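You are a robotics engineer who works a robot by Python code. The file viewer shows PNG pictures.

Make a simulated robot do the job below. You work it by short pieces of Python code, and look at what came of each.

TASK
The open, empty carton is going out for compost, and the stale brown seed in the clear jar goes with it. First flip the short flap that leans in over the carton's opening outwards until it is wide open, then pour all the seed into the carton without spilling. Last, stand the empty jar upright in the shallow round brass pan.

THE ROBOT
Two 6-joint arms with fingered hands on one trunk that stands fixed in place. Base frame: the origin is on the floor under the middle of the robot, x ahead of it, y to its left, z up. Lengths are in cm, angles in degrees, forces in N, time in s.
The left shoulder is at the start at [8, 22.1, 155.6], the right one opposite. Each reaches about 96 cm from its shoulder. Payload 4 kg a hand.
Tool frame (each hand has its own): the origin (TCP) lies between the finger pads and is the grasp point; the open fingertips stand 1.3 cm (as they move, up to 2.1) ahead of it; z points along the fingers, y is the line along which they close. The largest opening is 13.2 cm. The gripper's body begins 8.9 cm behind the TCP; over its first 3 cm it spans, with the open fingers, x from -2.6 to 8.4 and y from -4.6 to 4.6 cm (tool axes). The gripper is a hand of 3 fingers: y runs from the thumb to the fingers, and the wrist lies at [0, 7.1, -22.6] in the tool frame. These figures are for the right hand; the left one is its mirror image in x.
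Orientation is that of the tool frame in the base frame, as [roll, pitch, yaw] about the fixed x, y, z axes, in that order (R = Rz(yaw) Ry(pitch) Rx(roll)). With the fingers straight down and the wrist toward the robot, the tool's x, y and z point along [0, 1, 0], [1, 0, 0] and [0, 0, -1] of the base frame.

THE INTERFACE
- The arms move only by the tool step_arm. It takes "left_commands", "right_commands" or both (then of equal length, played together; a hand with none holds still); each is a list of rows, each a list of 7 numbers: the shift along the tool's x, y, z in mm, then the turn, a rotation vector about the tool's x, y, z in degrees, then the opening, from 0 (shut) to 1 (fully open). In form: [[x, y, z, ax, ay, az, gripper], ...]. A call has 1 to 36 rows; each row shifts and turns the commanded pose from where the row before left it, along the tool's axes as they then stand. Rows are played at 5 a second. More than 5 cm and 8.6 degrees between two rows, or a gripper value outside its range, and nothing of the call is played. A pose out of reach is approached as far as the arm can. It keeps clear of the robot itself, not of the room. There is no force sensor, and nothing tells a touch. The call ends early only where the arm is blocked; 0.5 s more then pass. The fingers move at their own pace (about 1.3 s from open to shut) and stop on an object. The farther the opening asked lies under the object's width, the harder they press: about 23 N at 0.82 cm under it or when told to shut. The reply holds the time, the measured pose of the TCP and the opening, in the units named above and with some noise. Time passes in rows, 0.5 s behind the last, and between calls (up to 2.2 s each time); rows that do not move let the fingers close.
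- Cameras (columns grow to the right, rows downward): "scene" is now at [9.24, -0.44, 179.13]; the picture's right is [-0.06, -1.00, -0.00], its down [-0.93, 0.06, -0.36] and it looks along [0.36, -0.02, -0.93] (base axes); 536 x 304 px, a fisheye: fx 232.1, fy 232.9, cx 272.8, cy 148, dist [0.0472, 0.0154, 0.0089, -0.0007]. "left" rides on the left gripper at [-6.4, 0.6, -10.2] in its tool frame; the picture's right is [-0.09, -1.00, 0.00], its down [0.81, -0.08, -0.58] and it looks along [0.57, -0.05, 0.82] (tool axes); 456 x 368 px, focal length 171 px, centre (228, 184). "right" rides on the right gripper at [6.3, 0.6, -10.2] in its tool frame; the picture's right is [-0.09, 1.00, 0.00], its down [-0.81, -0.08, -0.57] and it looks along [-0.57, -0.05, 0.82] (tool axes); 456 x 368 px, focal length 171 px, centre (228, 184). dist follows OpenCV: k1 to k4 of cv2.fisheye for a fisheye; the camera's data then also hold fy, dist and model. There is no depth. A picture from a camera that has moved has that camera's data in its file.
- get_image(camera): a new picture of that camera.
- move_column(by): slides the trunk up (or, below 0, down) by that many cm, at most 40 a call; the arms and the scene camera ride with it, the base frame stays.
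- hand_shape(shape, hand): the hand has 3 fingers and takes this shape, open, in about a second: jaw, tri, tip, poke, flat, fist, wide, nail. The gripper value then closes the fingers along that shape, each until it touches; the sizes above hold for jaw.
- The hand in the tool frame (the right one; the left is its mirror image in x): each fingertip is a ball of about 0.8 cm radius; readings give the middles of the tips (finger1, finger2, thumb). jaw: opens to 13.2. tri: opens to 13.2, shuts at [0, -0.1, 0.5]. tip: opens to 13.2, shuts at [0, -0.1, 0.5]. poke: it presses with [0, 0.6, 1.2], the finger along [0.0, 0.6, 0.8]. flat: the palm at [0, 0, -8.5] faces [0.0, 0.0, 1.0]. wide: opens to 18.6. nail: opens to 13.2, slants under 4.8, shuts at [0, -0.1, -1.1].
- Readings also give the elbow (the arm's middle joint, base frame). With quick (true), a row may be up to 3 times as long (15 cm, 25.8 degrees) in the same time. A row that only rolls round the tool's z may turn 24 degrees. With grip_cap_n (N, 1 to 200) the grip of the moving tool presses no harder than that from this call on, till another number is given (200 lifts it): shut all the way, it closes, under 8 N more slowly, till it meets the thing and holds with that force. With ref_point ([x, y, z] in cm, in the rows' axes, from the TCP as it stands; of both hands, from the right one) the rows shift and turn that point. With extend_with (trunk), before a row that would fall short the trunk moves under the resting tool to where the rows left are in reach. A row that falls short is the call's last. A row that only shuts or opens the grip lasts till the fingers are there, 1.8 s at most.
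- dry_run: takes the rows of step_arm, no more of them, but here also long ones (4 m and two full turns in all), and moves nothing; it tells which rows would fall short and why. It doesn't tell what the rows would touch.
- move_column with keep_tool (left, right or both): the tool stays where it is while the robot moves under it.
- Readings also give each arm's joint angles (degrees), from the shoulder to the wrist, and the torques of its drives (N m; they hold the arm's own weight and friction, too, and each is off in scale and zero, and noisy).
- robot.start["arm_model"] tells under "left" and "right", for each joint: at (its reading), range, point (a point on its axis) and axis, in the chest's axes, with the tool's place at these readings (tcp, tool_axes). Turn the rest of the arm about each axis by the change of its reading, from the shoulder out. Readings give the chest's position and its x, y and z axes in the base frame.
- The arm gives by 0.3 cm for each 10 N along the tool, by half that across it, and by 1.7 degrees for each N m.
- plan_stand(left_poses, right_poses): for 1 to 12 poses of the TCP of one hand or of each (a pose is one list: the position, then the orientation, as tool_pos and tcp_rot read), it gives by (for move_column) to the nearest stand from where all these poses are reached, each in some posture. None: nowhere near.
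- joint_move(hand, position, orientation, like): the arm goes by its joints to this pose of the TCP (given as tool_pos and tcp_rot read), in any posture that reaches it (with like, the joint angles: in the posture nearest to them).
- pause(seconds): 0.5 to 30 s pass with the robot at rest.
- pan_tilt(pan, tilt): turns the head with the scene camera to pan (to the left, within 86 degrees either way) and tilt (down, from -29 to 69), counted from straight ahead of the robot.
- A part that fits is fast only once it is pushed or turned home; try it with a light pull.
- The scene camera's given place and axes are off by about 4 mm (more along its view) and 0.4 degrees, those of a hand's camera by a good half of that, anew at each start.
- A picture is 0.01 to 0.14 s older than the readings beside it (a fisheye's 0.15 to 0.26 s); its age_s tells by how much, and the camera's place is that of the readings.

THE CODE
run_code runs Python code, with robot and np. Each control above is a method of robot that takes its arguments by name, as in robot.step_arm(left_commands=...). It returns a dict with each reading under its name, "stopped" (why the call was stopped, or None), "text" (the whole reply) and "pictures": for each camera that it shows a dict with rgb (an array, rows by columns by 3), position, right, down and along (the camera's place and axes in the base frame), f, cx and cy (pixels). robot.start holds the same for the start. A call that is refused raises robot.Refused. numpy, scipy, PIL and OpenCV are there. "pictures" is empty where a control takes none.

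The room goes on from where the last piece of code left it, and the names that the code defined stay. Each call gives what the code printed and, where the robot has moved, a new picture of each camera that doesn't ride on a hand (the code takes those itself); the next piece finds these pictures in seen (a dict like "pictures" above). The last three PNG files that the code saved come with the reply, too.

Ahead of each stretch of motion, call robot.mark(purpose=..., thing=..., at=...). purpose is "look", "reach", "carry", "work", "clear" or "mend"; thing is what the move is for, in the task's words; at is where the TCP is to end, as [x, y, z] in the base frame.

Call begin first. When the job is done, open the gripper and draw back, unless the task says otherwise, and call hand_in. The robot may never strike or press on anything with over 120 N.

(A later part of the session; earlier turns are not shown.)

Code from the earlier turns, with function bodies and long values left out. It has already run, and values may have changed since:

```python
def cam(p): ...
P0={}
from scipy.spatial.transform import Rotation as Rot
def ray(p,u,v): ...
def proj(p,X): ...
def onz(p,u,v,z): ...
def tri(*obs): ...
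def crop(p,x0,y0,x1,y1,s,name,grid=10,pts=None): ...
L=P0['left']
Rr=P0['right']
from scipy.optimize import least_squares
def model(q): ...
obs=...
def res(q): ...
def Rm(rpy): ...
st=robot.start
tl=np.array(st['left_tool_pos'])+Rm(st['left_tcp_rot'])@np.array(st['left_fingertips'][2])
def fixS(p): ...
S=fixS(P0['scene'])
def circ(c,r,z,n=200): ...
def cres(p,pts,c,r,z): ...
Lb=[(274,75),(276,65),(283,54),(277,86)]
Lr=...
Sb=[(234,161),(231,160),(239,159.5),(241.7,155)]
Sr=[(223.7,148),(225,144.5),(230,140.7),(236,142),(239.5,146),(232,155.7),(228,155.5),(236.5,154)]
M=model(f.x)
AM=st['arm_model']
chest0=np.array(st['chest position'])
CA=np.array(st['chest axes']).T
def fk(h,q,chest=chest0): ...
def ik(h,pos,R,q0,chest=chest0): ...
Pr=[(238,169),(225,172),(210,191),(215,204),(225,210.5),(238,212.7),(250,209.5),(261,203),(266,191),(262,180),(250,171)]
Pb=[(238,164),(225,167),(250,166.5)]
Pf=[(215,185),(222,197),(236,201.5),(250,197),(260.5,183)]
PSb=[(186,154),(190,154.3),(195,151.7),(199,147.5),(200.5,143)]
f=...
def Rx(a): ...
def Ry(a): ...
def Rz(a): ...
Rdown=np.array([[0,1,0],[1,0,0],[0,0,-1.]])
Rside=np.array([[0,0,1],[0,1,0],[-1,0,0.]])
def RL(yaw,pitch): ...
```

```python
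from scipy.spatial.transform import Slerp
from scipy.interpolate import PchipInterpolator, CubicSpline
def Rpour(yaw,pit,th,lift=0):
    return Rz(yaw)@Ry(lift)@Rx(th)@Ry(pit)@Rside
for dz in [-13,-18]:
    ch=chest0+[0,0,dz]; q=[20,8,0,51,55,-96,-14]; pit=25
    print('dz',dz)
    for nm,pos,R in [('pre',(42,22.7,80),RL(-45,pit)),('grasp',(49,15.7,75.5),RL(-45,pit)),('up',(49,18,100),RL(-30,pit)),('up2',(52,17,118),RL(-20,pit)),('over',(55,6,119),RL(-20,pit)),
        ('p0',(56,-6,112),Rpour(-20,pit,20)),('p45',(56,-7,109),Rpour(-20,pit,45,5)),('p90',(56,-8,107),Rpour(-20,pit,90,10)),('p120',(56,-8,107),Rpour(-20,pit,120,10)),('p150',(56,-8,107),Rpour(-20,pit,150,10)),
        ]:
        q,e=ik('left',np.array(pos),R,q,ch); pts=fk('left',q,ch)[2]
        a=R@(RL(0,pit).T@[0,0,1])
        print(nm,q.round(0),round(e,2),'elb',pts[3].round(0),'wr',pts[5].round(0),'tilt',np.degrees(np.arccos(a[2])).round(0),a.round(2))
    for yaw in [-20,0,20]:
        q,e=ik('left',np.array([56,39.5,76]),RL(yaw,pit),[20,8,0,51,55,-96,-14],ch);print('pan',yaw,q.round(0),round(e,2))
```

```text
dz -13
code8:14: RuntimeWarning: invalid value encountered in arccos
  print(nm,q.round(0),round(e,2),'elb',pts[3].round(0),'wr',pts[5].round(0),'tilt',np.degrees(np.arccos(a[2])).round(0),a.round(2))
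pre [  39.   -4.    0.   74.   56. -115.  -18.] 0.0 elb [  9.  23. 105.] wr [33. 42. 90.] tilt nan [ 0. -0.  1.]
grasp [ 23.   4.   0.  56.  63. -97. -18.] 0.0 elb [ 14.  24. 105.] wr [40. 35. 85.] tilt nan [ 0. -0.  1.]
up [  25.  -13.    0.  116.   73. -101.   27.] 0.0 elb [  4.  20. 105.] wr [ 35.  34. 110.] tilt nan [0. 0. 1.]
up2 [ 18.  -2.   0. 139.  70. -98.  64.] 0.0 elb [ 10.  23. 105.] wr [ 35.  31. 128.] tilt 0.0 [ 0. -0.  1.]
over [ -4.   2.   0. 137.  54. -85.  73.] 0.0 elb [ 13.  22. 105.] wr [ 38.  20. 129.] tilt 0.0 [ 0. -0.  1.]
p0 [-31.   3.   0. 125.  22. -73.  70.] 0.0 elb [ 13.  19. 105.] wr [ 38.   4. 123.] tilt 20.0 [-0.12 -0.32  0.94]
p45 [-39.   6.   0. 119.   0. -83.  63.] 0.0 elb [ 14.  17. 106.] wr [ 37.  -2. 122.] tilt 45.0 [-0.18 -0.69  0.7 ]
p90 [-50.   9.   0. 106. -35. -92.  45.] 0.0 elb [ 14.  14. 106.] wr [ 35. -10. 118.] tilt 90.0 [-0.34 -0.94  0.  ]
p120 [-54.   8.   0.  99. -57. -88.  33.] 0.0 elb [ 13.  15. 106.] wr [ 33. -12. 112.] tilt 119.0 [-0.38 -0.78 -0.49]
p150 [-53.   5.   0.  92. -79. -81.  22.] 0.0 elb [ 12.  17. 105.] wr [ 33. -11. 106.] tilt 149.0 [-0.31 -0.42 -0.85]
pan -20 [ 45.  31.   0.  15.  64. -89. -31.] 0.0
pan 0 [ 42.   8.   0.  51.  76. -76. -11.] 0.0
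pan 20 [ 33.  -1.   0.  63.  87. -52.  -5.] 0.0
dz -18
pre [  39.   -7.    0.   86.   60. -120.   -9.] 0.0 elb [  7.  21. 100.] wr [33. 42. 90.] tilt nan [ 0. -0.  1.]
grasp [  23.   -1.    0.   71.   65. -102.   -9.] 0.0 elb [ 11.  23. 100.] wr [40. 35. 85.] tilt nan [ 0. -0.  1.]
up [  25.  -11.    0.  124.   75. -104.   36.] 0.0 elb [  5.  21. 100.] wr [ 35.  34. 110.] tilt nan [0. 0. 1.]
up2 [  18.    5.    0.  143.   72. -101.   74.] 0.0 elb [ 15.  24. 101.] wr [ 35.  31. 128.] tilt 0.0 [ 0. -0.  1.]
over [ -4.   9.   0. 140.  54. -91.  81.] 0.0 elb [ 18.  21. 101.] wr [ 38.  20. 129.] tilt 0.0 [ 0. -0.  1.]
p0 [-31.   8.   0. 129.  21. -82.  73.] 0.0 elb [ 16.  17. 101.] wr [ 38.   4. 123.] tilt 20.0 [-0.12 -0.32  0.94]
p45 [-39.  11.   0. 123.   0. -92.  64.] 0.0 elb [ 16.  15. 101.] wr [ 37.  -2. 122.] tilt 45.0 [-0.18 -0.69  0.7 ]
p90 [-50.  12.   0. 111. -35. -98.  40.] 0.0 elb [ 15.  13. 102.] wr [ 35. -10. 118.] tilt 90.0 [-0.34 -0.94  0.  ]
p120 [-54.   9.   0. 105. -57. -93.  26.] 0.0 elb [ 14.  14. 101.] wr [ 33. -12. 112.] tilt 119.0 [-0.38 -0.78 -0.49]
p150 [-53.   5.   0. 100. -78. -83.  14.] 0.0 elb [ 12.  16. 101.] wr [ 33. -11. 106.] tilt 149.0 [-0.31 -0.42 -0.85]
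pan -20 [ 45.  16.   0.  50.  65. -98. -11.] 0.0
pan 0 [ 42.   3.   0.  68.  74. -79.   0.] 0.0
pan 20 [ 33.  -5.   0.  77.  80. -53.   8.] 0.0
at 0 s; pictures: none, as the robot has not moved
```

```python
state={'r':st}
def pose(h):
    r=state['r']; return np.array(r[h+'_tool_pos']),Rm(r[h+'_tcp_rot'])
def spline(way,vmax=3.5,wmax=6.5,n=None,ease=True):
    # way: list of (pos,R); smooth path through them, eased at both ends
    P=np.array([w[0] for w in way],float); R0=way[0][1]
    Rs=Rot.from_matrix([w[1] for w in way])
    d=[max(np.linalg.norm(P[i+1]-P[i])/vmax,np.degrees((Rs[i].inv()*Rs[i+1]).magnitude())/wmax,1e-3) for i in range(len(way)-1)]
    t=np.r_[0,np.cumsum(d)]
    fp=PchipInterpolator(t,P) if len(way)>2 else (lambda s:P[0]+np.outer(np.atleast_1d(s)/t[-1],P[1]-P[0]))
    Q=Rs.as_quat()
    for i in range(1,len(Q)):
        if Q[i]@Q[i-1]<0:Q[i]*=-1
    fq=PchipInterpolator(t,Q) if len(way)>2 else (lambda s:Slerp(t,Rs)(np.clip(s,0,t[-1])).as_quat())
    if n is None: n=int(np.ceil(t[-1]))+2
    w=np.ones(n)
    if ease and n>=5: w[0]=w[-1]=.35; w[1]=w[-2]=.75
    s=np.cumsum(w)/w.sum()*t[-1]
    return list(zip(fp(s),Rot.from_quat(fq(s)).as_matrix()))
def rows(start,path,grip):
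    p,R=start; out=[]
    g=np.broadcast_to(grip,(len(path),))
    for (pn,Rn),gi in zip(path,g):
        out.append([*(R.T@(pn-p)*10),*Rot.from_matrix(R.T@Rn).as_rotvec(degrees=True),float(gi)]); p,R=pn,Rn
    out=np.array(out)
    print('rows',len(out),'max mm',np.linalg.norm(out[:,:3],axis=1).max().round(1),'max deg',np.linalg.norm(out[:,3:6],axis=1).max().round(1))
    return out.round(3).tolist()
def joints(h,path):
    r=state['r'];q=r[h+'_joint angles'];ch=np.array(r['chest position'])
    for p,R in path:
        q,e=ik(h,p,R,q,ch);print(p.round(1),q.round(0),round(e,2))
def go(**k):
    r=robot.step_arm(**k);state['r']=r;print(r['stopped']);print(r['text']);return r
def RR(tilt,yaw): return Rz(yaw)@Ry(-tilt)@Rdown
s0=pose('right')
path=spline([s0,((57,-40,101.5),RR(31,-3)),((57.5,-36,109.5),RR(49,-9)),((58,-26,111),RR(52,-14)),((58,-17.5,107),RR(50,-15))],vmax=3.2,wmax=6.5)
joints('right',path)
rw=rows(s0,path,np.clip(1-np.arange(1,len(path)+1)/6,0,1))
print(robot.dry_run(right_commands=rw)['text'])
```

```text
[ 56.9 -39.9  94.5] [  18.   36.    0.   44.  -12. -115.  -20.] 0.0
[ 56.9 -39.9  95.3] [  19.   31.    0.   55.  -11. -116.  -21.] 0.0
[ 56.9 -40.   96.6] [  20.   25.    0.   66.   -9. -116.  -21.] 0.0
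[ 57.  -40.   98.1] [  20.   21.    0.   75.   -7. -115.  -21.] 0.0
[ 57.  -40.   99.9] [  21.   17.    0.   84.   -5. -114.  -21.] 0.0
[ 57.  -40.  101.8] [  22.   13.    0.   91.   -3. -112.  -20.] 0.0
[ 57.1 -39.2 104.8] [  22.   10.    0.   99.   -0. -110.  -17.] 0.0
[ 57.3 -37.6 108. ] [  20.    6.    0.  107.    1. -108.  -12.] 0.0
[ 57.5 -35.7 109.6] [  17.    4.    0.  111.    1. -106.   -7.] 0.0
[ 57.7 -33.  110.3] [  12.    3.    0.  114.   -0. -106.   -1.] 0.0
[ 57.9 -29.6 110.8] [   7.    2.    0.  115.   -1. -105.    6.] 0.0
[ 58.  -26.3 111. ] [   1.    2.    0.  116.   -3. -106.   12.] 0.0
[ 58.  -23.3 110.5] [  -3.    2.    0.  115.   -4. -105.   16.] 0.0
[ 58.  -20.5 109.2] [  -8.    2.    0.  113.   -4. -104.   21.] 0.0
[ 58.  -18.4 107.7] [ -11.    2.    0.  110.   -5. -103.   24.] 0.0
[ 58.  -17.5 107. ] [ -12.    2.    0.  109.   -5. -102.   26.] 0.0
rows 16 max mm 35.5 max deg 7.4
right hand would fall short: row 1, 2, 3, 4, 5, 6, 7, 8, 9, 10, 11, 12, 13, 14, 15, 16 (row 1: joint 5 at its end (1 is at the shoulder); short by 0.3 cm and 1.0 degrees; another posture of the arm reaches the last pose; with extend_with the robot looks for a place from which the rows are in reach)
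right fingertips at the last pose, as now bent (base frame): [[63.1, -17.7, 112.5], [62.4, -20.0, 112.5], [53.4, -16.3, 101.2]]
at 0 s; pictures: scene
```

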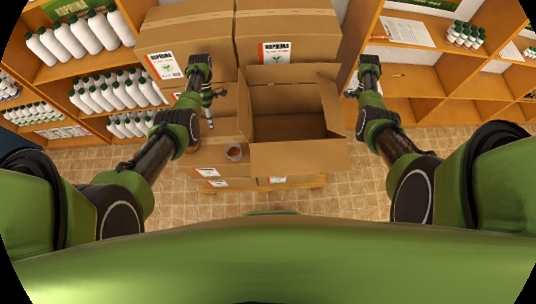

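```python
path=spline([s0,((57.3,-40.2,94.6),RR(10,0)),((57.5,-40.2,100),RR(33,-3)),((58,-36,109),RR(51,-9)),((58,-26,111),RR(53,-14)),((58,-17.5,107),RR(50,-15))],vmax=3.2,wmax=6.8)
joints('right',path)
rw=rows(s0,path,np.clip(1-np.arange(1,len(path)+1)/6,0,1))
print(robot.dry_run(right_commands=rw)['text'])
```

```text
[ 57.  -39.9  94.3] [  18.   36.    0.   42.  -12. -114.  -19.] 0.0
[ 57.2 -40.1  94.4] [  19.   32.    0.   51.  -11. -114.  -20.] 0.0
[ 57.3 -40.2  94.9] [  19.   27.    0.   61.   -9. -113.  -21.] 0.0
[ 57.4 -40.2  96.1] [  20.   22.    0.   70.   -7. -111.  -21.] 0.0
[ 57.4 -40.2  97.8] [  21.   18.    0.   79.   -5. -110.  -21.] 0.0
[ 57.5 -40.2  99.7] [  22.   14.    0.   87.   -3. -108.  -20.] 0.0
[ 57.6 -39.8 102.1] [  22.   11.    0.   94.   -1. -106.  -18.] 0.0
[ 57.8 -38.6 105.4] [  21.    7.    0.  102.    1. -104.  -15.] 0.0
[ 58.  -36.9 108.2] [  19.    4.    0.  108.    2. -103.  -10.] 0.0
[ 58.  -35.  109.5] [  16.    3.    0.  112.    1. -103.   -6.] 0.0
[ 58.  -32.2 110.3] [  11.    2.    0.  114.   -0. -103.    0.] 0.0
[ 58.  -28.9 110.8] [   6.    1.    0.  115.   -2. -104.    7.] 0.0
[ 58.  -25.8 111. ] [   1.    1.    0.  116.   -3. -104.   12.] 0.0
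[ 58.  -23.1 110.5] [  -4.    1.    0.  115.   -4. -104.   17.] 0.0
[ 58.  -20.4 109.1] [  -8.    2.    0.  113.   -5. -104.   21.] 0.0
[ 58.  -18.4 107.7] [ -11.    2.    0.  110.   -5. -103.   24.] 0.0
[ 58.  -17.5 107. ] [ -12.    2.    0.  109.   -5. -102.   26.] 0.0
rows 17 max mm 35.1 max deg 6.8
every row is in reach
right fingertips at the last pose, as now bent (base frame): [[63.0, -17.7, 112.5], [62.4, -20.0, 112.5], [53.4, -16.3, 101.2]]
at 0 s; pictures: scene
```

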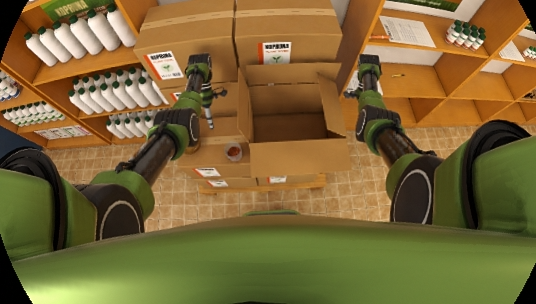

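```python
robot.mark(purpose='reach',thing='short flap that leans in',at=[58,-17.5,107])
go(right_commands=rw)
R1=robot.get_image(camera='right')['pictures']['right'];S1=fixS(robot.get_image(camera='scene')['pictures']['scene'])
pts=np.array([M[n] for n in ['nr','fr','Rf','Rn','Fr','Nr']])
print(proj(R1,pts).round(0))
crop(R1,0,0,456,368,3,'a.png',20,pts=proj(R1,pts))
crop(S1,225,40,385,190,7,'b.png',10)
```

```text
None
time_s: 4.7
left_tool_pos: [60.23, 22.02, 94.08]
left_tcp_rot: [-179.8, 0.0, 90.0]
left_opening: 13.18
left_shape: jaw
left_fingertips: [[-1.14, 7.4, 0.52], [1.24, 7.48, 0.47], [0.02, -7.47, 0.46]]
left_joint angles: [0.0, 39.4, 0.0, 36.2, 0.0, -115.6, 0.1]
left_joint torques: [3.11, 20.51, 2.24, 4.98, -0.12, -0.82, 0.13]
left_elbow: [34.98, 22.16, 129.11]
right_tool_pos: [57.68, -17.58, 107.16]
right_tcp_rot: [129.8, -0.1, 74.8]
right_opening: 0.0
right_shape: jaw
right_fingertips: [[1.21, 0.31, 0.43], [-1.18, 0.24, 0.45], [-0.01, -0.15, 0.2]]
right_joint angles: [-12.1, 1.2, 0.0, 110.4, -4.8, -102.3, 25.9]
right_joint torques: [-0.85, 8.64, -1.7, 6.32, -0.08, 0.29, 0.07]
right_elbow: [12.65, -21.15, 118.11]
right joints allow a turn about the tool's z of: [130.0, -200.0]
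trunk travel left (down, up): [-80.8, 3.2]
chest position: [0.41, 0.02, 155.56]
chest axes: [[1.0, 0.0, -0.0028], [0.0, 1.0, -0.0001], [0.0028, 0.0001, 1.0]]
head pan, tilt: [-3.6, 68.8]
[[131. 307.]
 [245. 171.]
 [283. 135.]
 [ 93. 371.]
 [316. 191.]
 [ 20. 429.]]
at 5 s; pictures: scene, a.png, b.png
```

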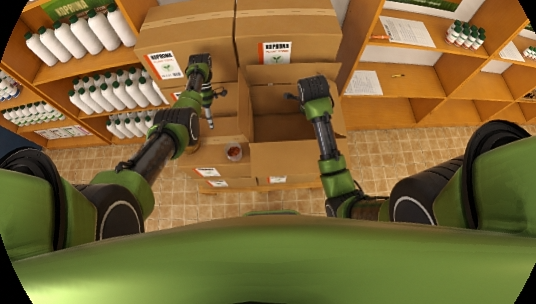

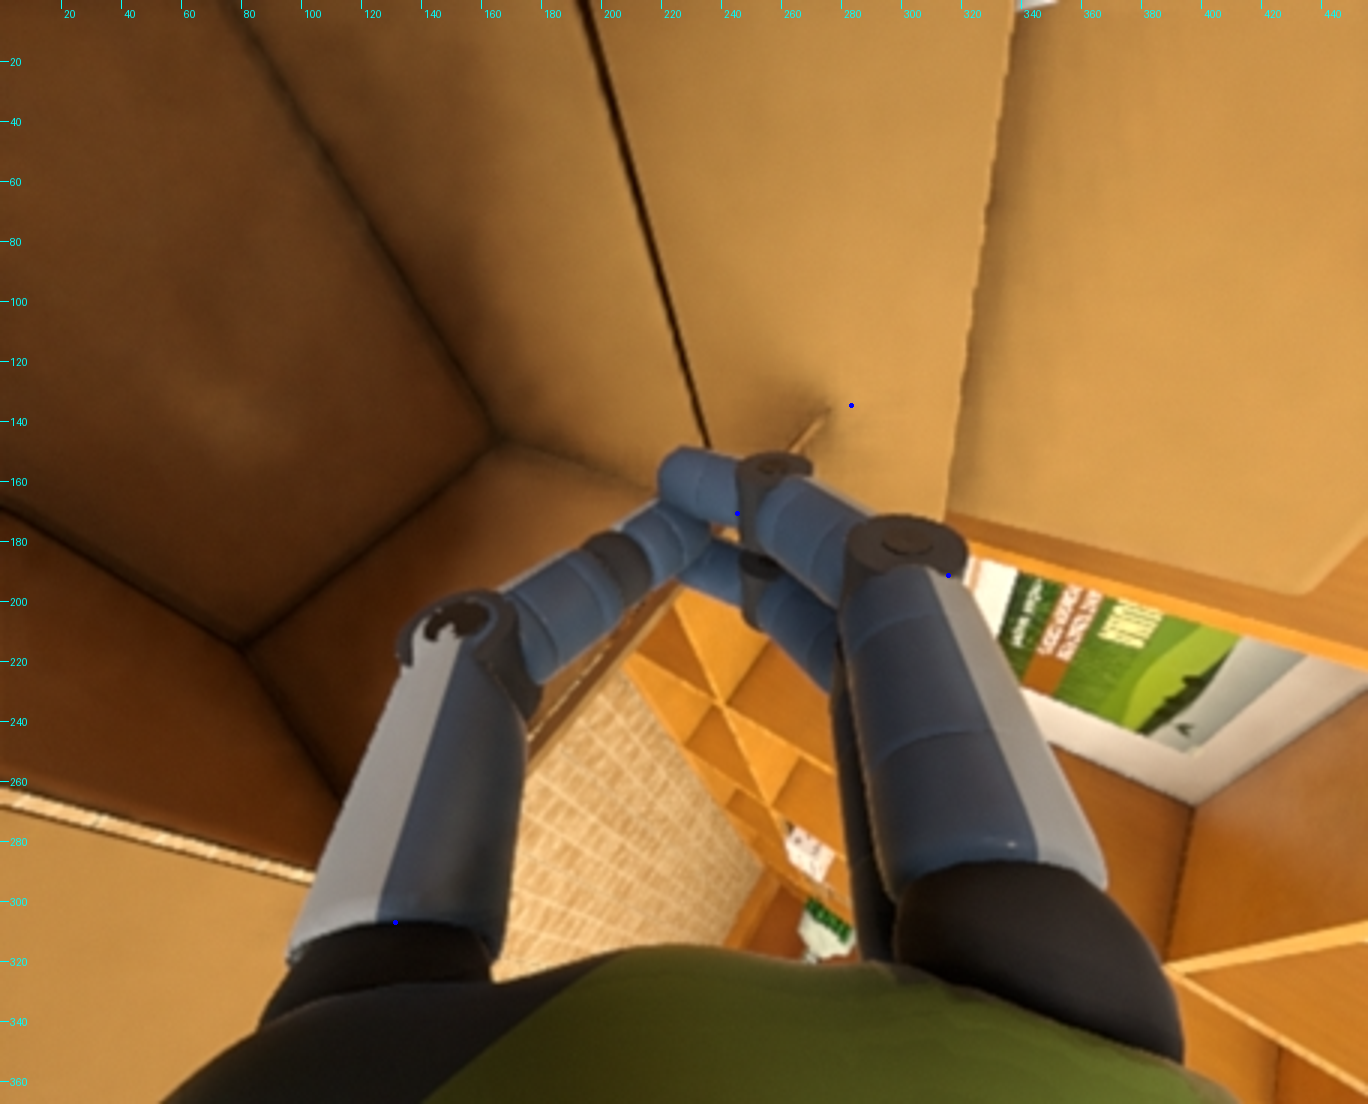

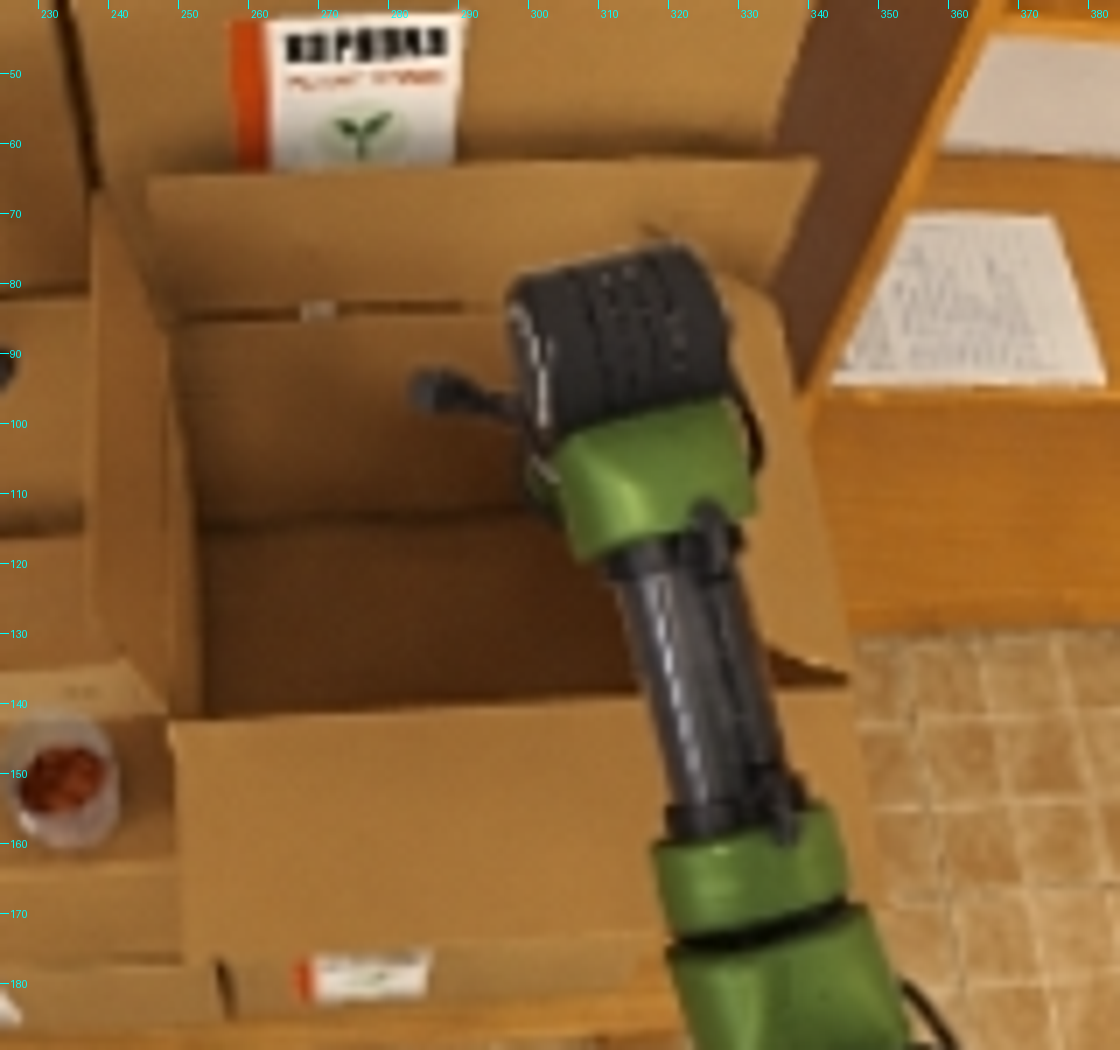

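```python
print('Rf',tri((R1,276,136),(S,316.5,71.5)))
def lineres(p,uv,A,B):
    o,d=ray(p,*uv); n=np.cross(d,B-A); n/=np.linalg.norm(n); return (A-o)@n*p['f']/np.linalg.norm(np.cross(A-o,(B-A)/np.linalg.norm(B-A)))
def res2(qq):
    q=qq[:11]; zb=qq[11]; m=model(q); m['bfl'][2]=zb
    r=[(proj(S,m[n])[0]-obs[n]) for n in obs]
    r.append(proj(R1,m['Rf'])[0]-[276,136])
    r.append(proj(R1,[m['fr'][0]-.3,m['fr'][1]+.3,zb])[0]-[166,146]); r.append(proj(R1,[m['nr'][0]+.3,m['nr'][1]+.3,zb])[0]-[81,216])
    r.append([lineres(R1,uv,m['fl'],m['fr'])*.5 for uv in[(193,0),(235,148)]]+[lineres(R1,uv,m['nl'],m['nr'])*.3 for uv in[(0,265),(103,292)]]+[lineres(R1,uv,m['Fl'],m['Fr'])*.5 for uv in[(338,0),(314,170)]])
    return np.concatenate(r)
f=least_squares(res2,[43,70,-32,6,96,0,13.5,-45,10,80,20,70.5]);print(f.x.round(1),f.fun.round(1))
M=model(f.x[:11])
for n in M: print(n,M[n].round(1))
```

```text
Rf (array([ 70.32, -23.16, 104.07]), [0.19, 0.19])
[ 43.6  70.5 -33.1   6.1  95.8  -0.2  13.2 -50.5  12.3  96.1   4.5  69.2] [ 0.5  0.3  1.4  0.1 -0.3  1.   0.4  0.5  0.2  0.8  0.1 -0.5  0.   2.3
  0.4 -0.4 -0.7 -0.4 -0.2  0.3 -0.4 -0.5  1.   0.   0.1  0.9  0.5 -0.6
  1.   0.4 -1.  -0.2 -0.9 -0.7 -0.6 -0.4  0.3  0.2]
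nl [43.7  6.1 95.8]
nr [ 43.5 -33.1  95.8]
fr [ 70.5 -33.2  95.8]
fl [70.6  6.  95.8]
Rf [ 70.  -23.  104.2]
Rn [ 44.1 -22.9 104.2]
Lf [ 70.1   8.8 108.7]
Ln [ 44.2   8.9 108.7]
Nl [30.6  6.2 94.4]
Nr [ 30.5 -33.   94.4]
Fl [ 71.6   6.  108.9]
Fr [ 71.5 -33.2 108.9]
bfl [70.2  5.6 70.6]
at 5 s; pictures: none, as the robot has not moved
```

```python
Hy,Hz,FL=-33.2,95.8,13.2
Rf_=RR(50,-15); off=Rf_@np.array([-1.18,.24,.45])
def ball(a):
    s,c=np.sin(np.radians(a)),np.cos(np.radians(a))
    if a<=0: y,z=Hy-FL*s+1.0,Hz+FL*c-2.9
    else: y,z=Hy-10.3*s+1.0*c,Hz+10.3*c+1.0*s
    return np.array([57.8,y,z])
s0=pose('right')
way=[s0,(np.array([57.8,-18.9,103.2])-off,Rf_),(np.array([57.8,-20.6,101.2])-off,Rf_)]+[(ball(a)-off,Rf_) for a in(-50,-40,-30,-20)]
path=spline(way,vmax=1.6)
joints('right',path)
rw=rows(s0,path,0)
d=robot.dry_run(right_commands=rw)['text'];print(d)
if 'every row is in reach' in d:
    robot.mark(purpose='work',thing='short flap that leans in',at=path[-1][0].round(1).tolist())
    go(right_commands=rw)
    R2=robot.get_image(camera='right')['pictures']['right'];S2=fixS(robot.get_image(camera='scene')['pictures']['scene'])
    pts=np.array([M[n] for n in ['nr','fr','nl','fl','Fr','Nr','Nl','Fl']])
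    crop(R2,0,0,456,368,2,'a.png',20,pts=proj(R2,pts))
    crop(S2,225,40,385,190,7,'b.png',10,pts=proj(S2,pts))
```

```text
[ 57.7 -17.6 106.6] [ -12.    2.    0.  109.   -5. -101.   26.] 0.0
[ 57.6 -17.6 105.4] [-12.   1.   0. 107.  -5. -99.  26.] 0.0
[ 57.6 -17.6 104. ] [-12.   1.   0. 105.  -4. -97.  26.] 0.0
[ 57.6 -17.8 102.7] [-11.   0.   0. 103.  -4. -95.  26.] 0.0
[ 57.6 -18.9 101.4] [-10.  -0.   0. 102.  -4. -93.  24.] 0.0
[ 57.6 -20.3 101.4] [ -8.  -0.   0. 102.  -4. -93.  22.] 0.0
[ 57.6 -21.5 102. ] [ -6.  -1.   0. 103.  -4. -93.  20.] 0.0
[ 57.6 -22.5 103.2] [ -4.  -0.   0. 105.  -3. -95.  19.] 0.0
[ 57.6 -23.7 104. ] [ -2.  -0.   0. 107.  -3. -97.  17.] 0.0
[ 57.6 -24.9 104.8] [ -1.  -0.   0. 108.  -3. -98.  15.] 0.0
[ 57.6 -25.9 105.2] [  1.  -0.   0. 108.  -2. -98.  13.] 0.0
[ 57.6 -26.4 105.4] [  2.   0.   0. 108.  -2. -99.  13.] 0.0
rows 12 max mm 16.5 max deg 0.1
every row is in reach
right fingertips at the last pose, as now bent (base frame): [[58.5, -25.3, 105.4], [57.9, -27.6, 105.4], [57.8, -26.4, 105.2]]
None
time_s: 7.6
left_tool_pos: [60.23, 22.0, 94.09]
left_tcp_rot: [-179.8, 0.0, 90.0]
left_opening: 13.18
left_shape: jaw
left_fingertips: [[-1.14, 7.4, 0.52], [1.24, 7.48, 0.47], [0.02, -7.47, 0.46]]
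left_joint angles: [0.0, 39.4, 0.0, 36.2, 0.0, -115.6, 0.1]
left_joint torques: [2.05, 20.02, 3.18, 5.76, -0.13, -0.89, 0.12]
left_elbow: [34.98, 22.16, 129.11]
right_tool_pos: [57.66, -26.38, 105.43]
right_tcp_rot: [130.3, 0.1, 75.3]
right_opening: 0.0
right_shape: jaw
right_fingertips: [[1.21, 0.31, 0.43], [-1.18, 0.24, 0.45], [0.0, -0.04, 0.12]]
right_joint angles: [1.6, -0.3, 0.0, 109.3, -2.3, -99.4, 12.5]
right_joint torques: [-0.1, 8.7, -2.14, 6.73, 0.01, 0.31, 0.1]
right_elbow: [11.76, -22.33, 118.06]
right joints allow a turn about the tool's z of: [150.0, -190.0]
trunk travel left (down, up): [-80.8, 3.2]
chest position: [0.41, 0.0, 155.56]
chest axes: [[1.0, 0.0, -0.0028], [0.0, 1.0, 0.0], [0.0028, 0.0, 1.0]]
head pan, tilt: [-3.6, 68.8]
at 8 s; pictures: scene, a.png, b.png
```

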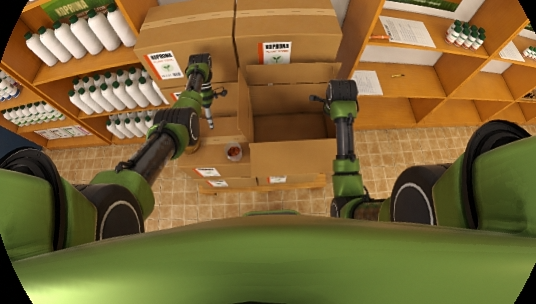

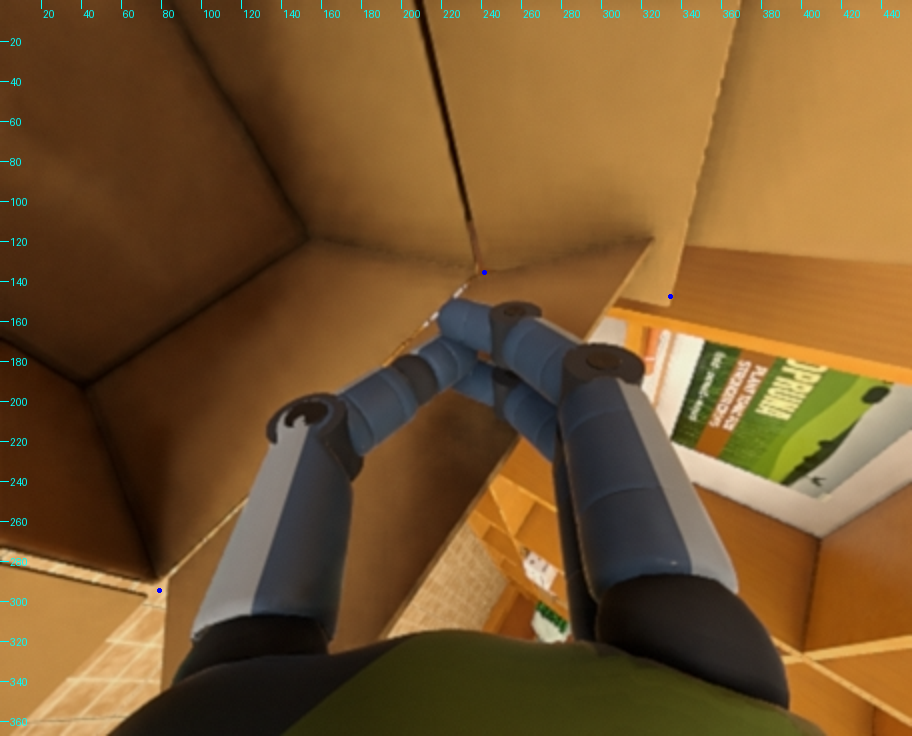

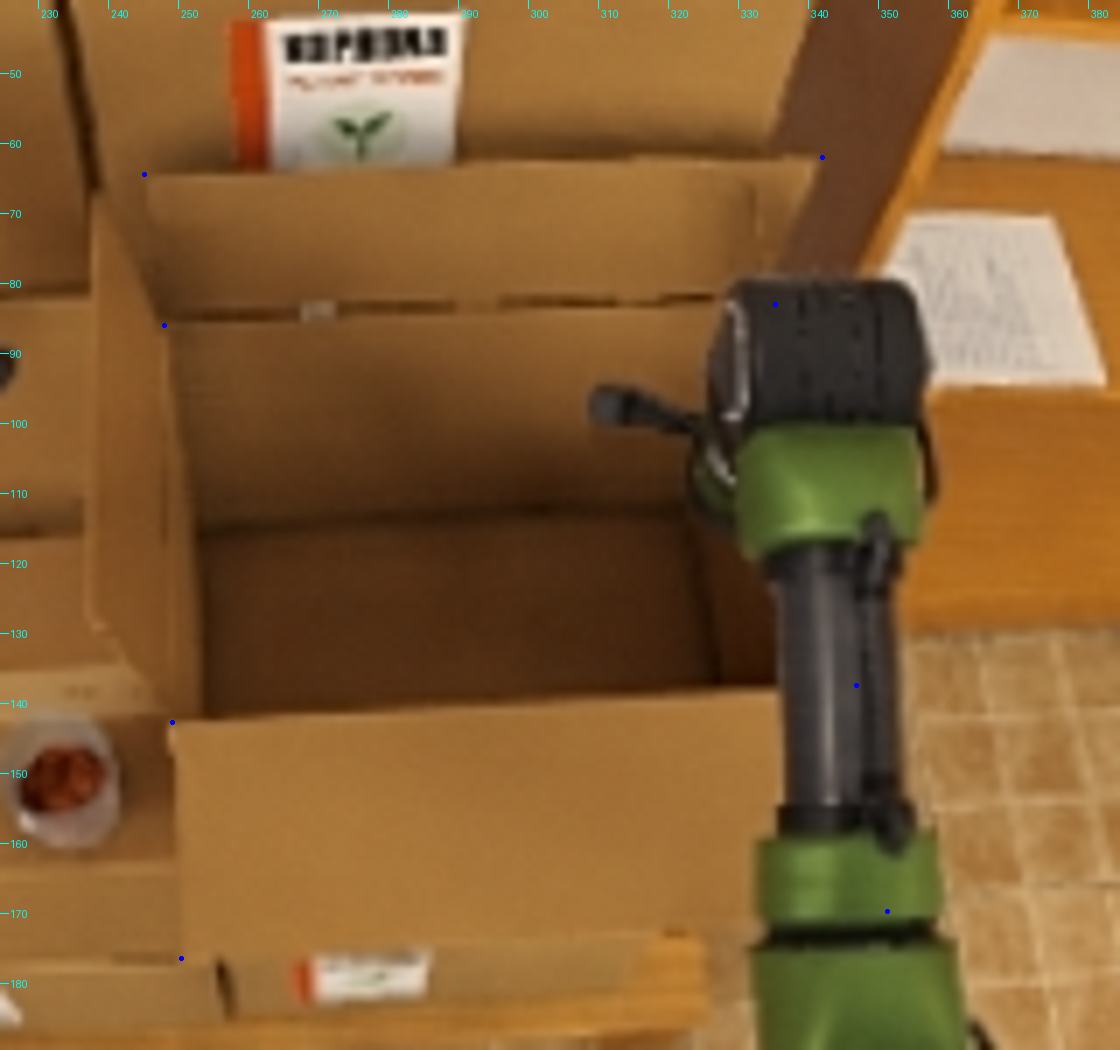

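```python
s0=pose('right')
way=[s0]+[(ball(a)-off,Rf_) for a in(-10,0,12,25,40,55,70,85)]
path=spline(way,vmax=1.8)
rw=rows(s0,path,0)
d=robot.dry_run(right_commands=rw)['text'];print(d)
if 'every row is in reach' in d:
    robot.mark(purpose='work',thing='short flap that leans in',at=path[-1][0].round(1).tolist())
    go(right_commands=rw)
    R3=robot.get_image(camera='right')['pictures']['right'];S3=fixS(robot.get_image(camera='scene')['pictures']['scene'])
    pts=np.array([M[n] for n in ['nr','fr','nl','fl','Fr','Nr','Nl','Fl']]+[[x,Hy-FL*np.sin(np.radians(a)),Hz+FL*np.cos(np.radians(a))] for x in (70.2,44) for a in(60,75,90)])
    crop(R3,0,0,456,368,2,'a.png',20,pts=proj(R3,pts))
    crop(S3,225,40,405,190,6,'b.png',10,pts=proj(S3,pts))
```

```text
rows 14 max mm 16.5 max deg 0.2
every row is in reach
right fingertips at the last pose, as now bent (base frame): [[58.4, -41.0, 97.7], [57.8, -43.3, 97.7], [57.7, -42.1, 97.7]]
None
time_s: 10.8
left_tool_pos: [60.22, 21.97, 94.09]
left_tcp_rot: [-179.8, -0.1, 90.0]
left_opening: 13.18
left_shape: jaw
left_fingertips: [[-1.14, 7.4, 0.52], [1.24, 7.48, 0.47], [0.02, -7.47, 0.46]]
left_joint angles: [0.0, 39.4, 0.0, 36.2, 0.0, -115.6, 0.1]
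left_joint torques: [3.69, 21.03, 2.42, 4.99, -0.16, -0.84, 0.12]
left_elbow: [34.98, 22.16, 129.11]
right_tool_pos: [57.59, -42.21, 97.52]
right_tcp_rot: [129.8, 0.0, 74.8]
right_opening: 0.0
right_shape: jaw
right_fingertips: [[1.21, 0.31, 0.43], [-1.18, 0.24, 0.45], [0.0, -0.04, 0.12]]
right_joint angles: [24.3, 3.6, 0.0, 91.6, 1.7, -85.1, -9.1]
right_joint torques: [-0.17, 10.32, -1.84, 6.34, 0.17, 0.45, 0.18]
right_elbow: [13.47, -24.56, 118.34]
right joints allow a turn about the tool's z of: [180.0, -150.0]
trunk travel left (down, up): [-80.8, 3.2]
chest position: [0.47, -0.01, 155.48]
chest axes: [[1.0, 0.0, -0.0028], [0.0, 1.0, 0.0003], [0.0028, -0.0003, 1.0]]
head pan, tilt: [-3.6, 68.8]
at 11 s; pictures: scene, a.png, b.png
```

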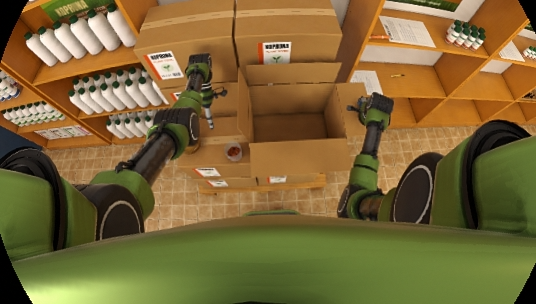

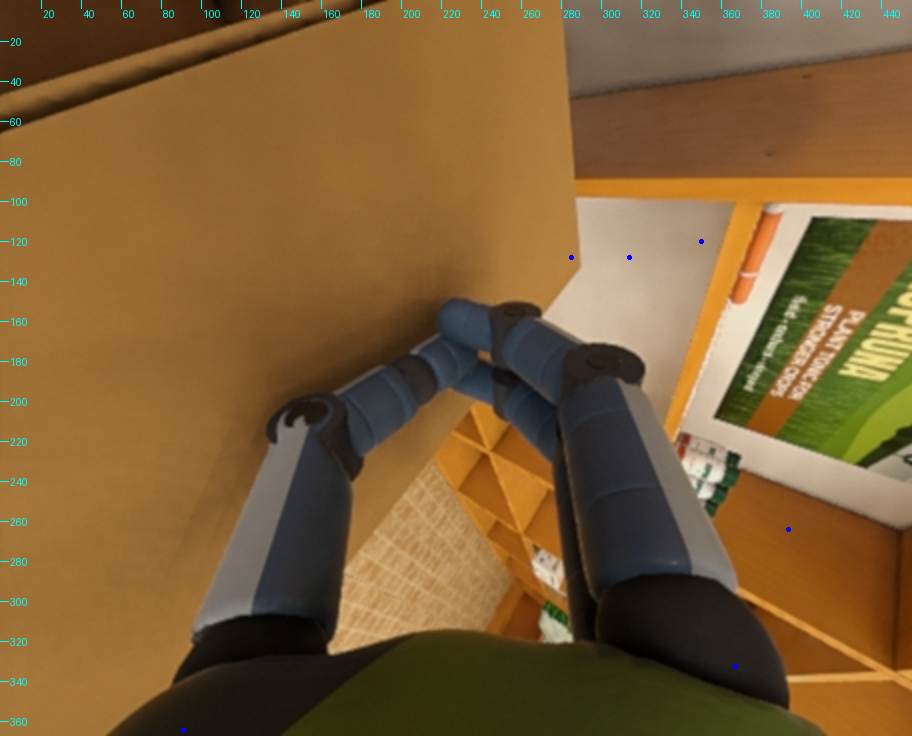

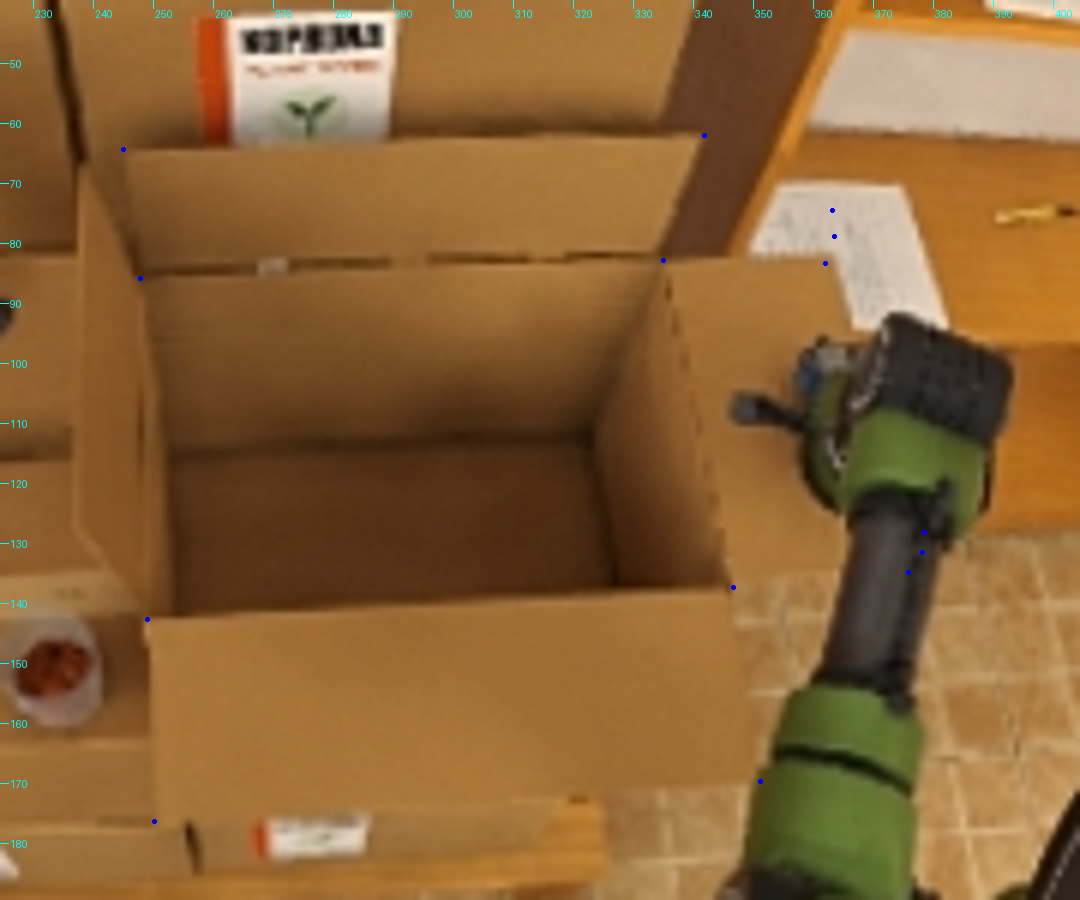

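```python
s0=pose('right')
path=spline([s0,((56.3,-44.5,102),RR(51,-18)),((47,-55,108),RR(55,-25))],vmax=3.0)
rw=rows(s0,path,0)
d=robot.dry_run(right_commands=rw)['text'];print(d)
if 'every row is in reach' in d:
    robot.mark(purpose='clear',thing='short flap',at=path[-1][0].round(1).tolist())
    go(right_commands=rw)
    R4=robot.get_image(camera='right')['pictures']['right'];S4=fixS(robot.get_image(camera='scene')['pictures']['scene'])
    pts=np.array([M[n] for n in ['nr','fr','nl','fl','Fr','Nr','Nl','Fl']]+[[x,Hy-FL*np.sin(np.radians(a)),Hz+FL*np.cos(np.radians(a))] for x in (70.2,44) for a in(30,45,60,75,90)])
    crop(R4,0,0,456,368,2,'a.png',20,pts=proj(R4,pts))
    crop(S4,225,40,405,190,6,'b.png',10,pts=proj(S4,pts))
```

```text
rows 9 max mm 31.0 max deg 1.5
every row is in reach
right fingertips at the last pose, as now bent (base frame): [[48.0, -54.0, 108.3], [47.0, -56.1, 108.3], [47.1, -54.9, 108.2]]
None
time_s: 13.1
left_tool_pos: [60.22, 21.95, 94.11]
left_tcp_rot: [-179.8, -0.1, 90.0]
left_opening: 13.18
left_shape: jaw
left_fingertips: [[-1.14, 7.4, 0.52], [1.24, 7.48, 0.47], [0.02, -7.47, 0.46]]
left_joint angles: [0.0, 39.5, 0.0, 36.0, 0.0, -115.5, 0.1]
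left_joint torques: [2.95, 21.63, 2.95, 5.26, -0.12, -0.79, 0.18]
left_elbow: [34.86, 22.39, 128.87]
right_tool_pos: [46.92, -54.89, 108.55]
right_tcp_rot: [125.0, 0.1, 65.0]
right_opening: 0.0
right_shape: jaw
right_fingertips: [[1.21, 0.31, 0.43], [-1.18, 0.24, 0.45], [0.0, -0.04, 0.12]]
right_joint angles: [46.2, 0.0, 0.0, 112.0, 5.5, -97.8, -19.9]
right_joint torques: [0.03, 9.94, -1.82, 6.43, 0.17, 0.35, 0.18]
right_elbow: [10.74, -25.1, 118.25]
right joints allow a turn about the tool's z of: [200.0, -140.0]
trunk travel left (down, up): [-80.8, 3.2]
chest position: [0.42, -0.05, 155.48]
chest axes: [[1.0, 0.0, -0.0025], [0.0, 1.0, 0.0006], [0.0025, -0.0006, 1.0]]
head pan, tilt: [-3.6, 68.8]
at 13 s; pictures: scene, a.png, b.png
```

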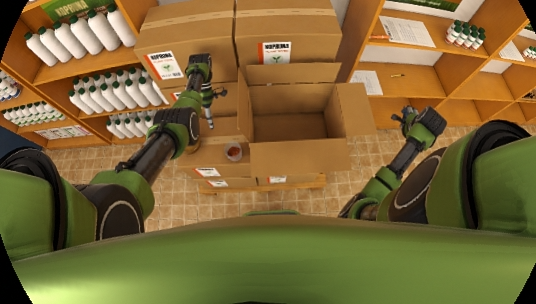

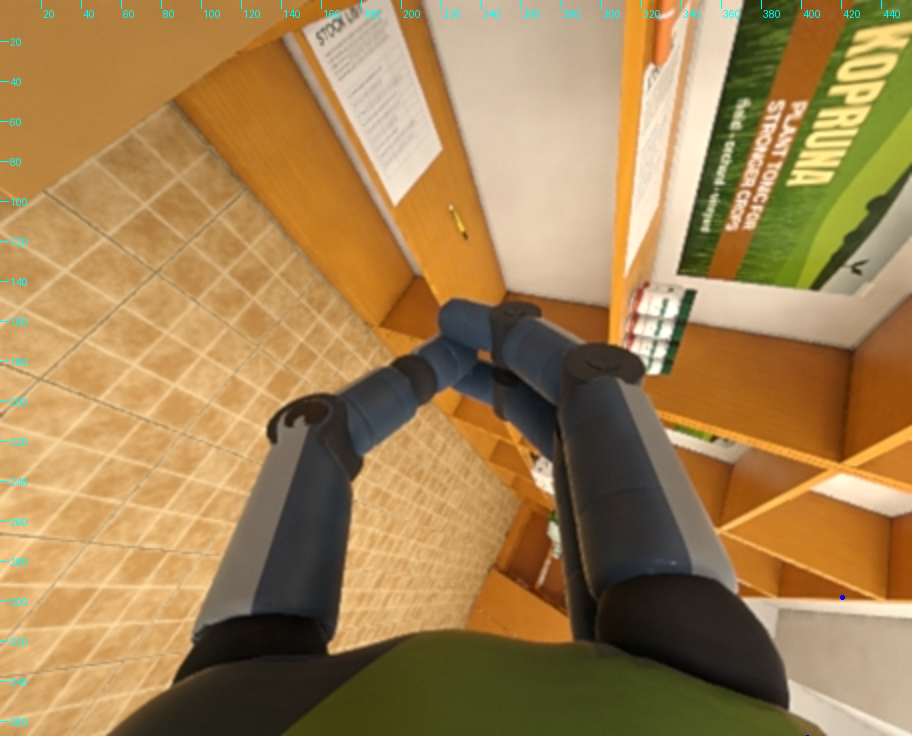

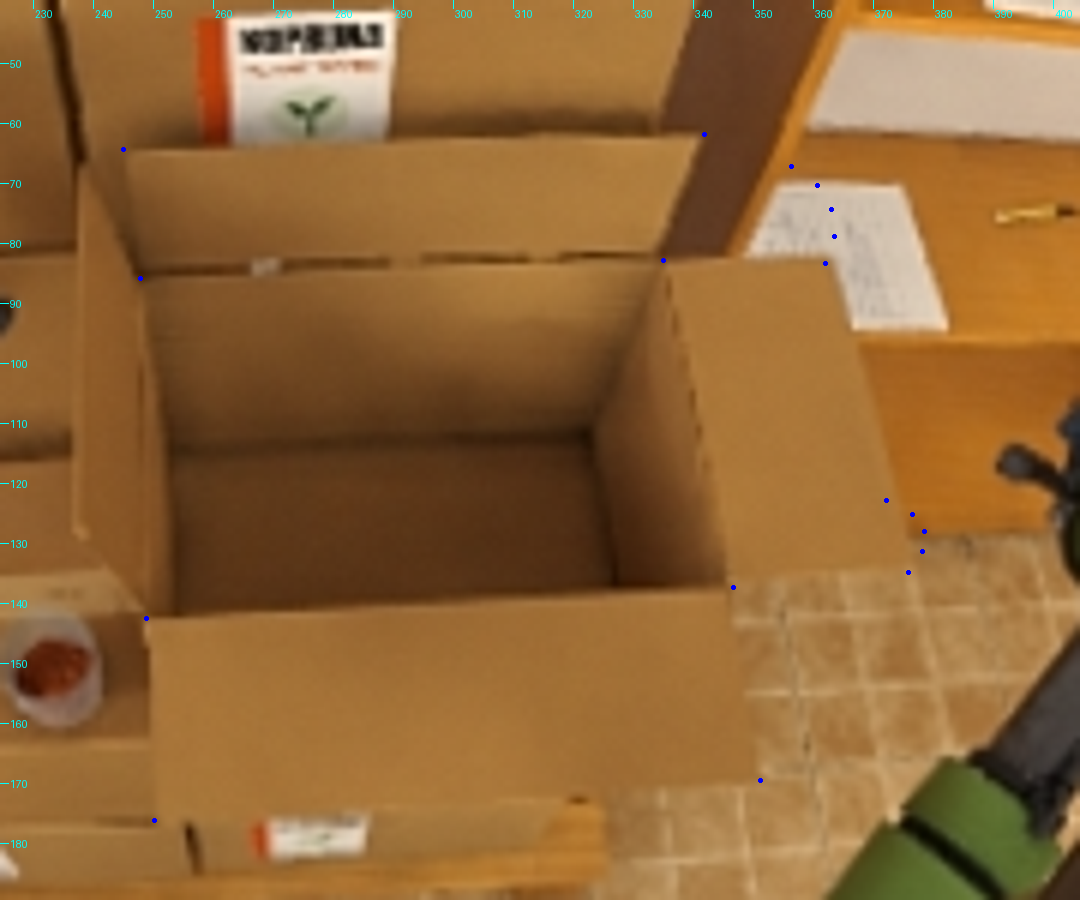

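```python
J=np.array([49.05,15.75,75.3]); Rg=RL(-35,25)
pre=J-8*Rg[:,2]+[0,0,13]
s0=pose('left')
sl=Slerp([0,1],Rot.from_matrix([s0[1],Rg]))
path=spline([s0,((58.5,22.3,92.8),sl(.17).as_matrix()),((51,22,91.5),sl(.6).as_matrix()),(pre,Rg)],vmax=3.2,wmax=7.2)
joints('left',path)
rw=rows(s0,path,1)
print(robot.dry_run(left_commands=rw)['text'])
for p,R in path[::2]:
    print([ (p+R@np.array(v)).round(1).tolist() for v in [(1.2,8.2,.5),(0,-8.3,.5),(-8.4,.6,-10.2)]])
```

```text
[60.  22.  93.9] [   1.   40.    0.   35.    2. -114.    0.] 0.0
[59.4 22.2 93.3] [   3.   36.    0.   42.    6. -115.    0.] 0.0
[58.5 22.3 92.8] [   5.   31.    0.   49.   11. -115.    1.] 0.0
[57.3 22.3 92.4] [   8.   26.    0.   56.   17. -115.    1.] 0.0
[56.  22.2 92.1] [  11.   21.    0.   61.   22. -114.    2.] 0.0
[54.5 22.2 91.8] [  13.   17.    0.   66.   28. -112.    2.] 0.0
[52.9 22.1 91.6] [  16.   12.    0.   70.   33. -111.    1.] 0.0
[51.3 22.  91.5] [  19.    8.    0.   73.   38. -109.    0.] 0.0
[49.8 21.9 91.5] [  23.    4.    0.   76.   43. -108.   -2.] 0.0
[48.2 21.5 91.5] [  25.    1.    0.   77.   48. -106.   -4.] 0.0
[46.6 21.1 91.5] [  28.   -3.    0.   78.   53. -104.   -6.] 0.0
[45.  20.6 91.6] [  31.   -7.    0.   78.   58. -103.   -9.] 0.0
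[43.7 20.1 91.6] [  33.   -9.    0.   78.   62. -102.  -11.] 0.0
[43.1 19.9 91.7] [  34.  -10.    0.   77.   64. -102.  -12.] 0.0
rows 14 max mm 17.4 max deg 6.9
every row is in reach
left fingertips at the last pose, as now bent (base frame): [[47.9, 25.5, 92.6], [47.0, 26.1, 90.4], [38.8, 13.7, 91.6]]
[[68.2, 23.4, 93.4], [51.7, 21.8, 93.3], [60.7, 13.9, 104.3]]
[[66.4, 24.6, 92.7], [50.3, 20.9, 91.7], [59.2, 15.9, 104.4]]
[[63.5, 25.7, 92.2], [48.2, 19.5, 90.6], [56.3, 18.0, 104.6]]
[[59.9, 26.6, 91.7], [45.8, 18.1, 90.0], [52.6, 20.1, 104.7]]
[[56.1, 27.2, 91.4], [43.5, 16.7, 90.1], [48.4, 22.0, 104.7]]
[[52.2, 27.2, 90.9], [41.2, 14.9, 90.6], [43.9, 23.1, 104.3]]
[[48.5, 26.8, 90.5], [39.1, 13.2, 91.3], [39.7, 23.6, 103.7]]
at 13 s; pictures: scene
```

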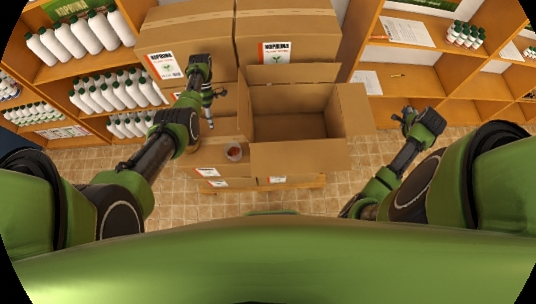

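```python
robot.mark(purpose='reach',thing='clear jar of seed',at=(pre-[0,0,13]).round(1).tolist())
r=go(left_commands=rw)
L1=robot.get_image(camera='left')['pictures']['left']
if r['stopped'] is None and np.linalg.norm(pose('left')[0]-pre)<1:
    r=robot.move_column(by=-13);state['r']=r;print(r['text'])
L2=robot.get_image(camera='left')['pictures']['left'];S5=fixS(robot.get_image(camera='scene')['pictures']['scene'])
pts=np.vstack([circ(J,3.8,77.4,16),circ(J,3.7,69.7,16)])
crop(L1,0,0,456,368,2,'a.png',20,pts=proj(L1,pts))
crop(L2,0,0,456,368,3,'b.png',20,pts=proj(L2,pts))
crop(S5,140,70,300,200,7,'c.png',10,pts=proj(S5,np.vstack([pts,circ((56.1,39.45),6.3,73.5,16)])))
```

```text
None
time_s: 14.1
left_tool_pos: [59.69, 22.16, 93.36]
left_tcp_rot: [178.3, 3.6, 93.1]
left_opening: 13.18
left_shape: jaw
left_fingertips: [[-1.14, 7.4, 0.52], [1.24, 7.48, 0.47], [0.02, -7.47, 0.46]]
left_joint angles: [2.0, 36.4, 0.0, 40.7, 3.9, -115.3, 0.2]
left_joint torques: [3.14, 20.71, 2.86, 4.72, 0.01, -0.83, 0.06]
left_elbow: [33.57, 23.3, 127.32]
left hand out of reach, approached as far as the arm can: row 2 (row 2: joint 5 at its end (1 is at the shoulder); short by 0.5 cm and 3.0 degrees)
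right_tool_pos: [46.91, -54.91, 108.57]
right_tcp_rot: [125.0, 0.2, 64.9]
right_opening: 0.0
right_shape: jaw
right_fingertips: [[1.21, 0.31, 0.43], [-1.18, 0.24, 0.45], [0.0, -0.04, 0.12]]
right_joint angles: [46.2, 0.0, 0.0, 112.0, 5.4, -97.8, -19.8]
right_joint torques: [-0.67, 9.71, -1.33, 6.64, 0.21, 0.43, 0.16]
right_elbow: [10.74, -25.1, 118.25]
left joints allow a turn about the tool's z of: [170.0, -170.0]
trunk travel left (down, up): [-80.8, 3.2]
chest position: [0.43, -0.04, 155.48]
chest axes: [[1.0, 0.0, -0.0025], [0.0, 1.0, 0.0005], [0.0025, -0.0005, 1.0]]
head pan, tilt: [-3.6, 68.8]
at 14 s; pictures: scene, a.png, b.png, c.png
```

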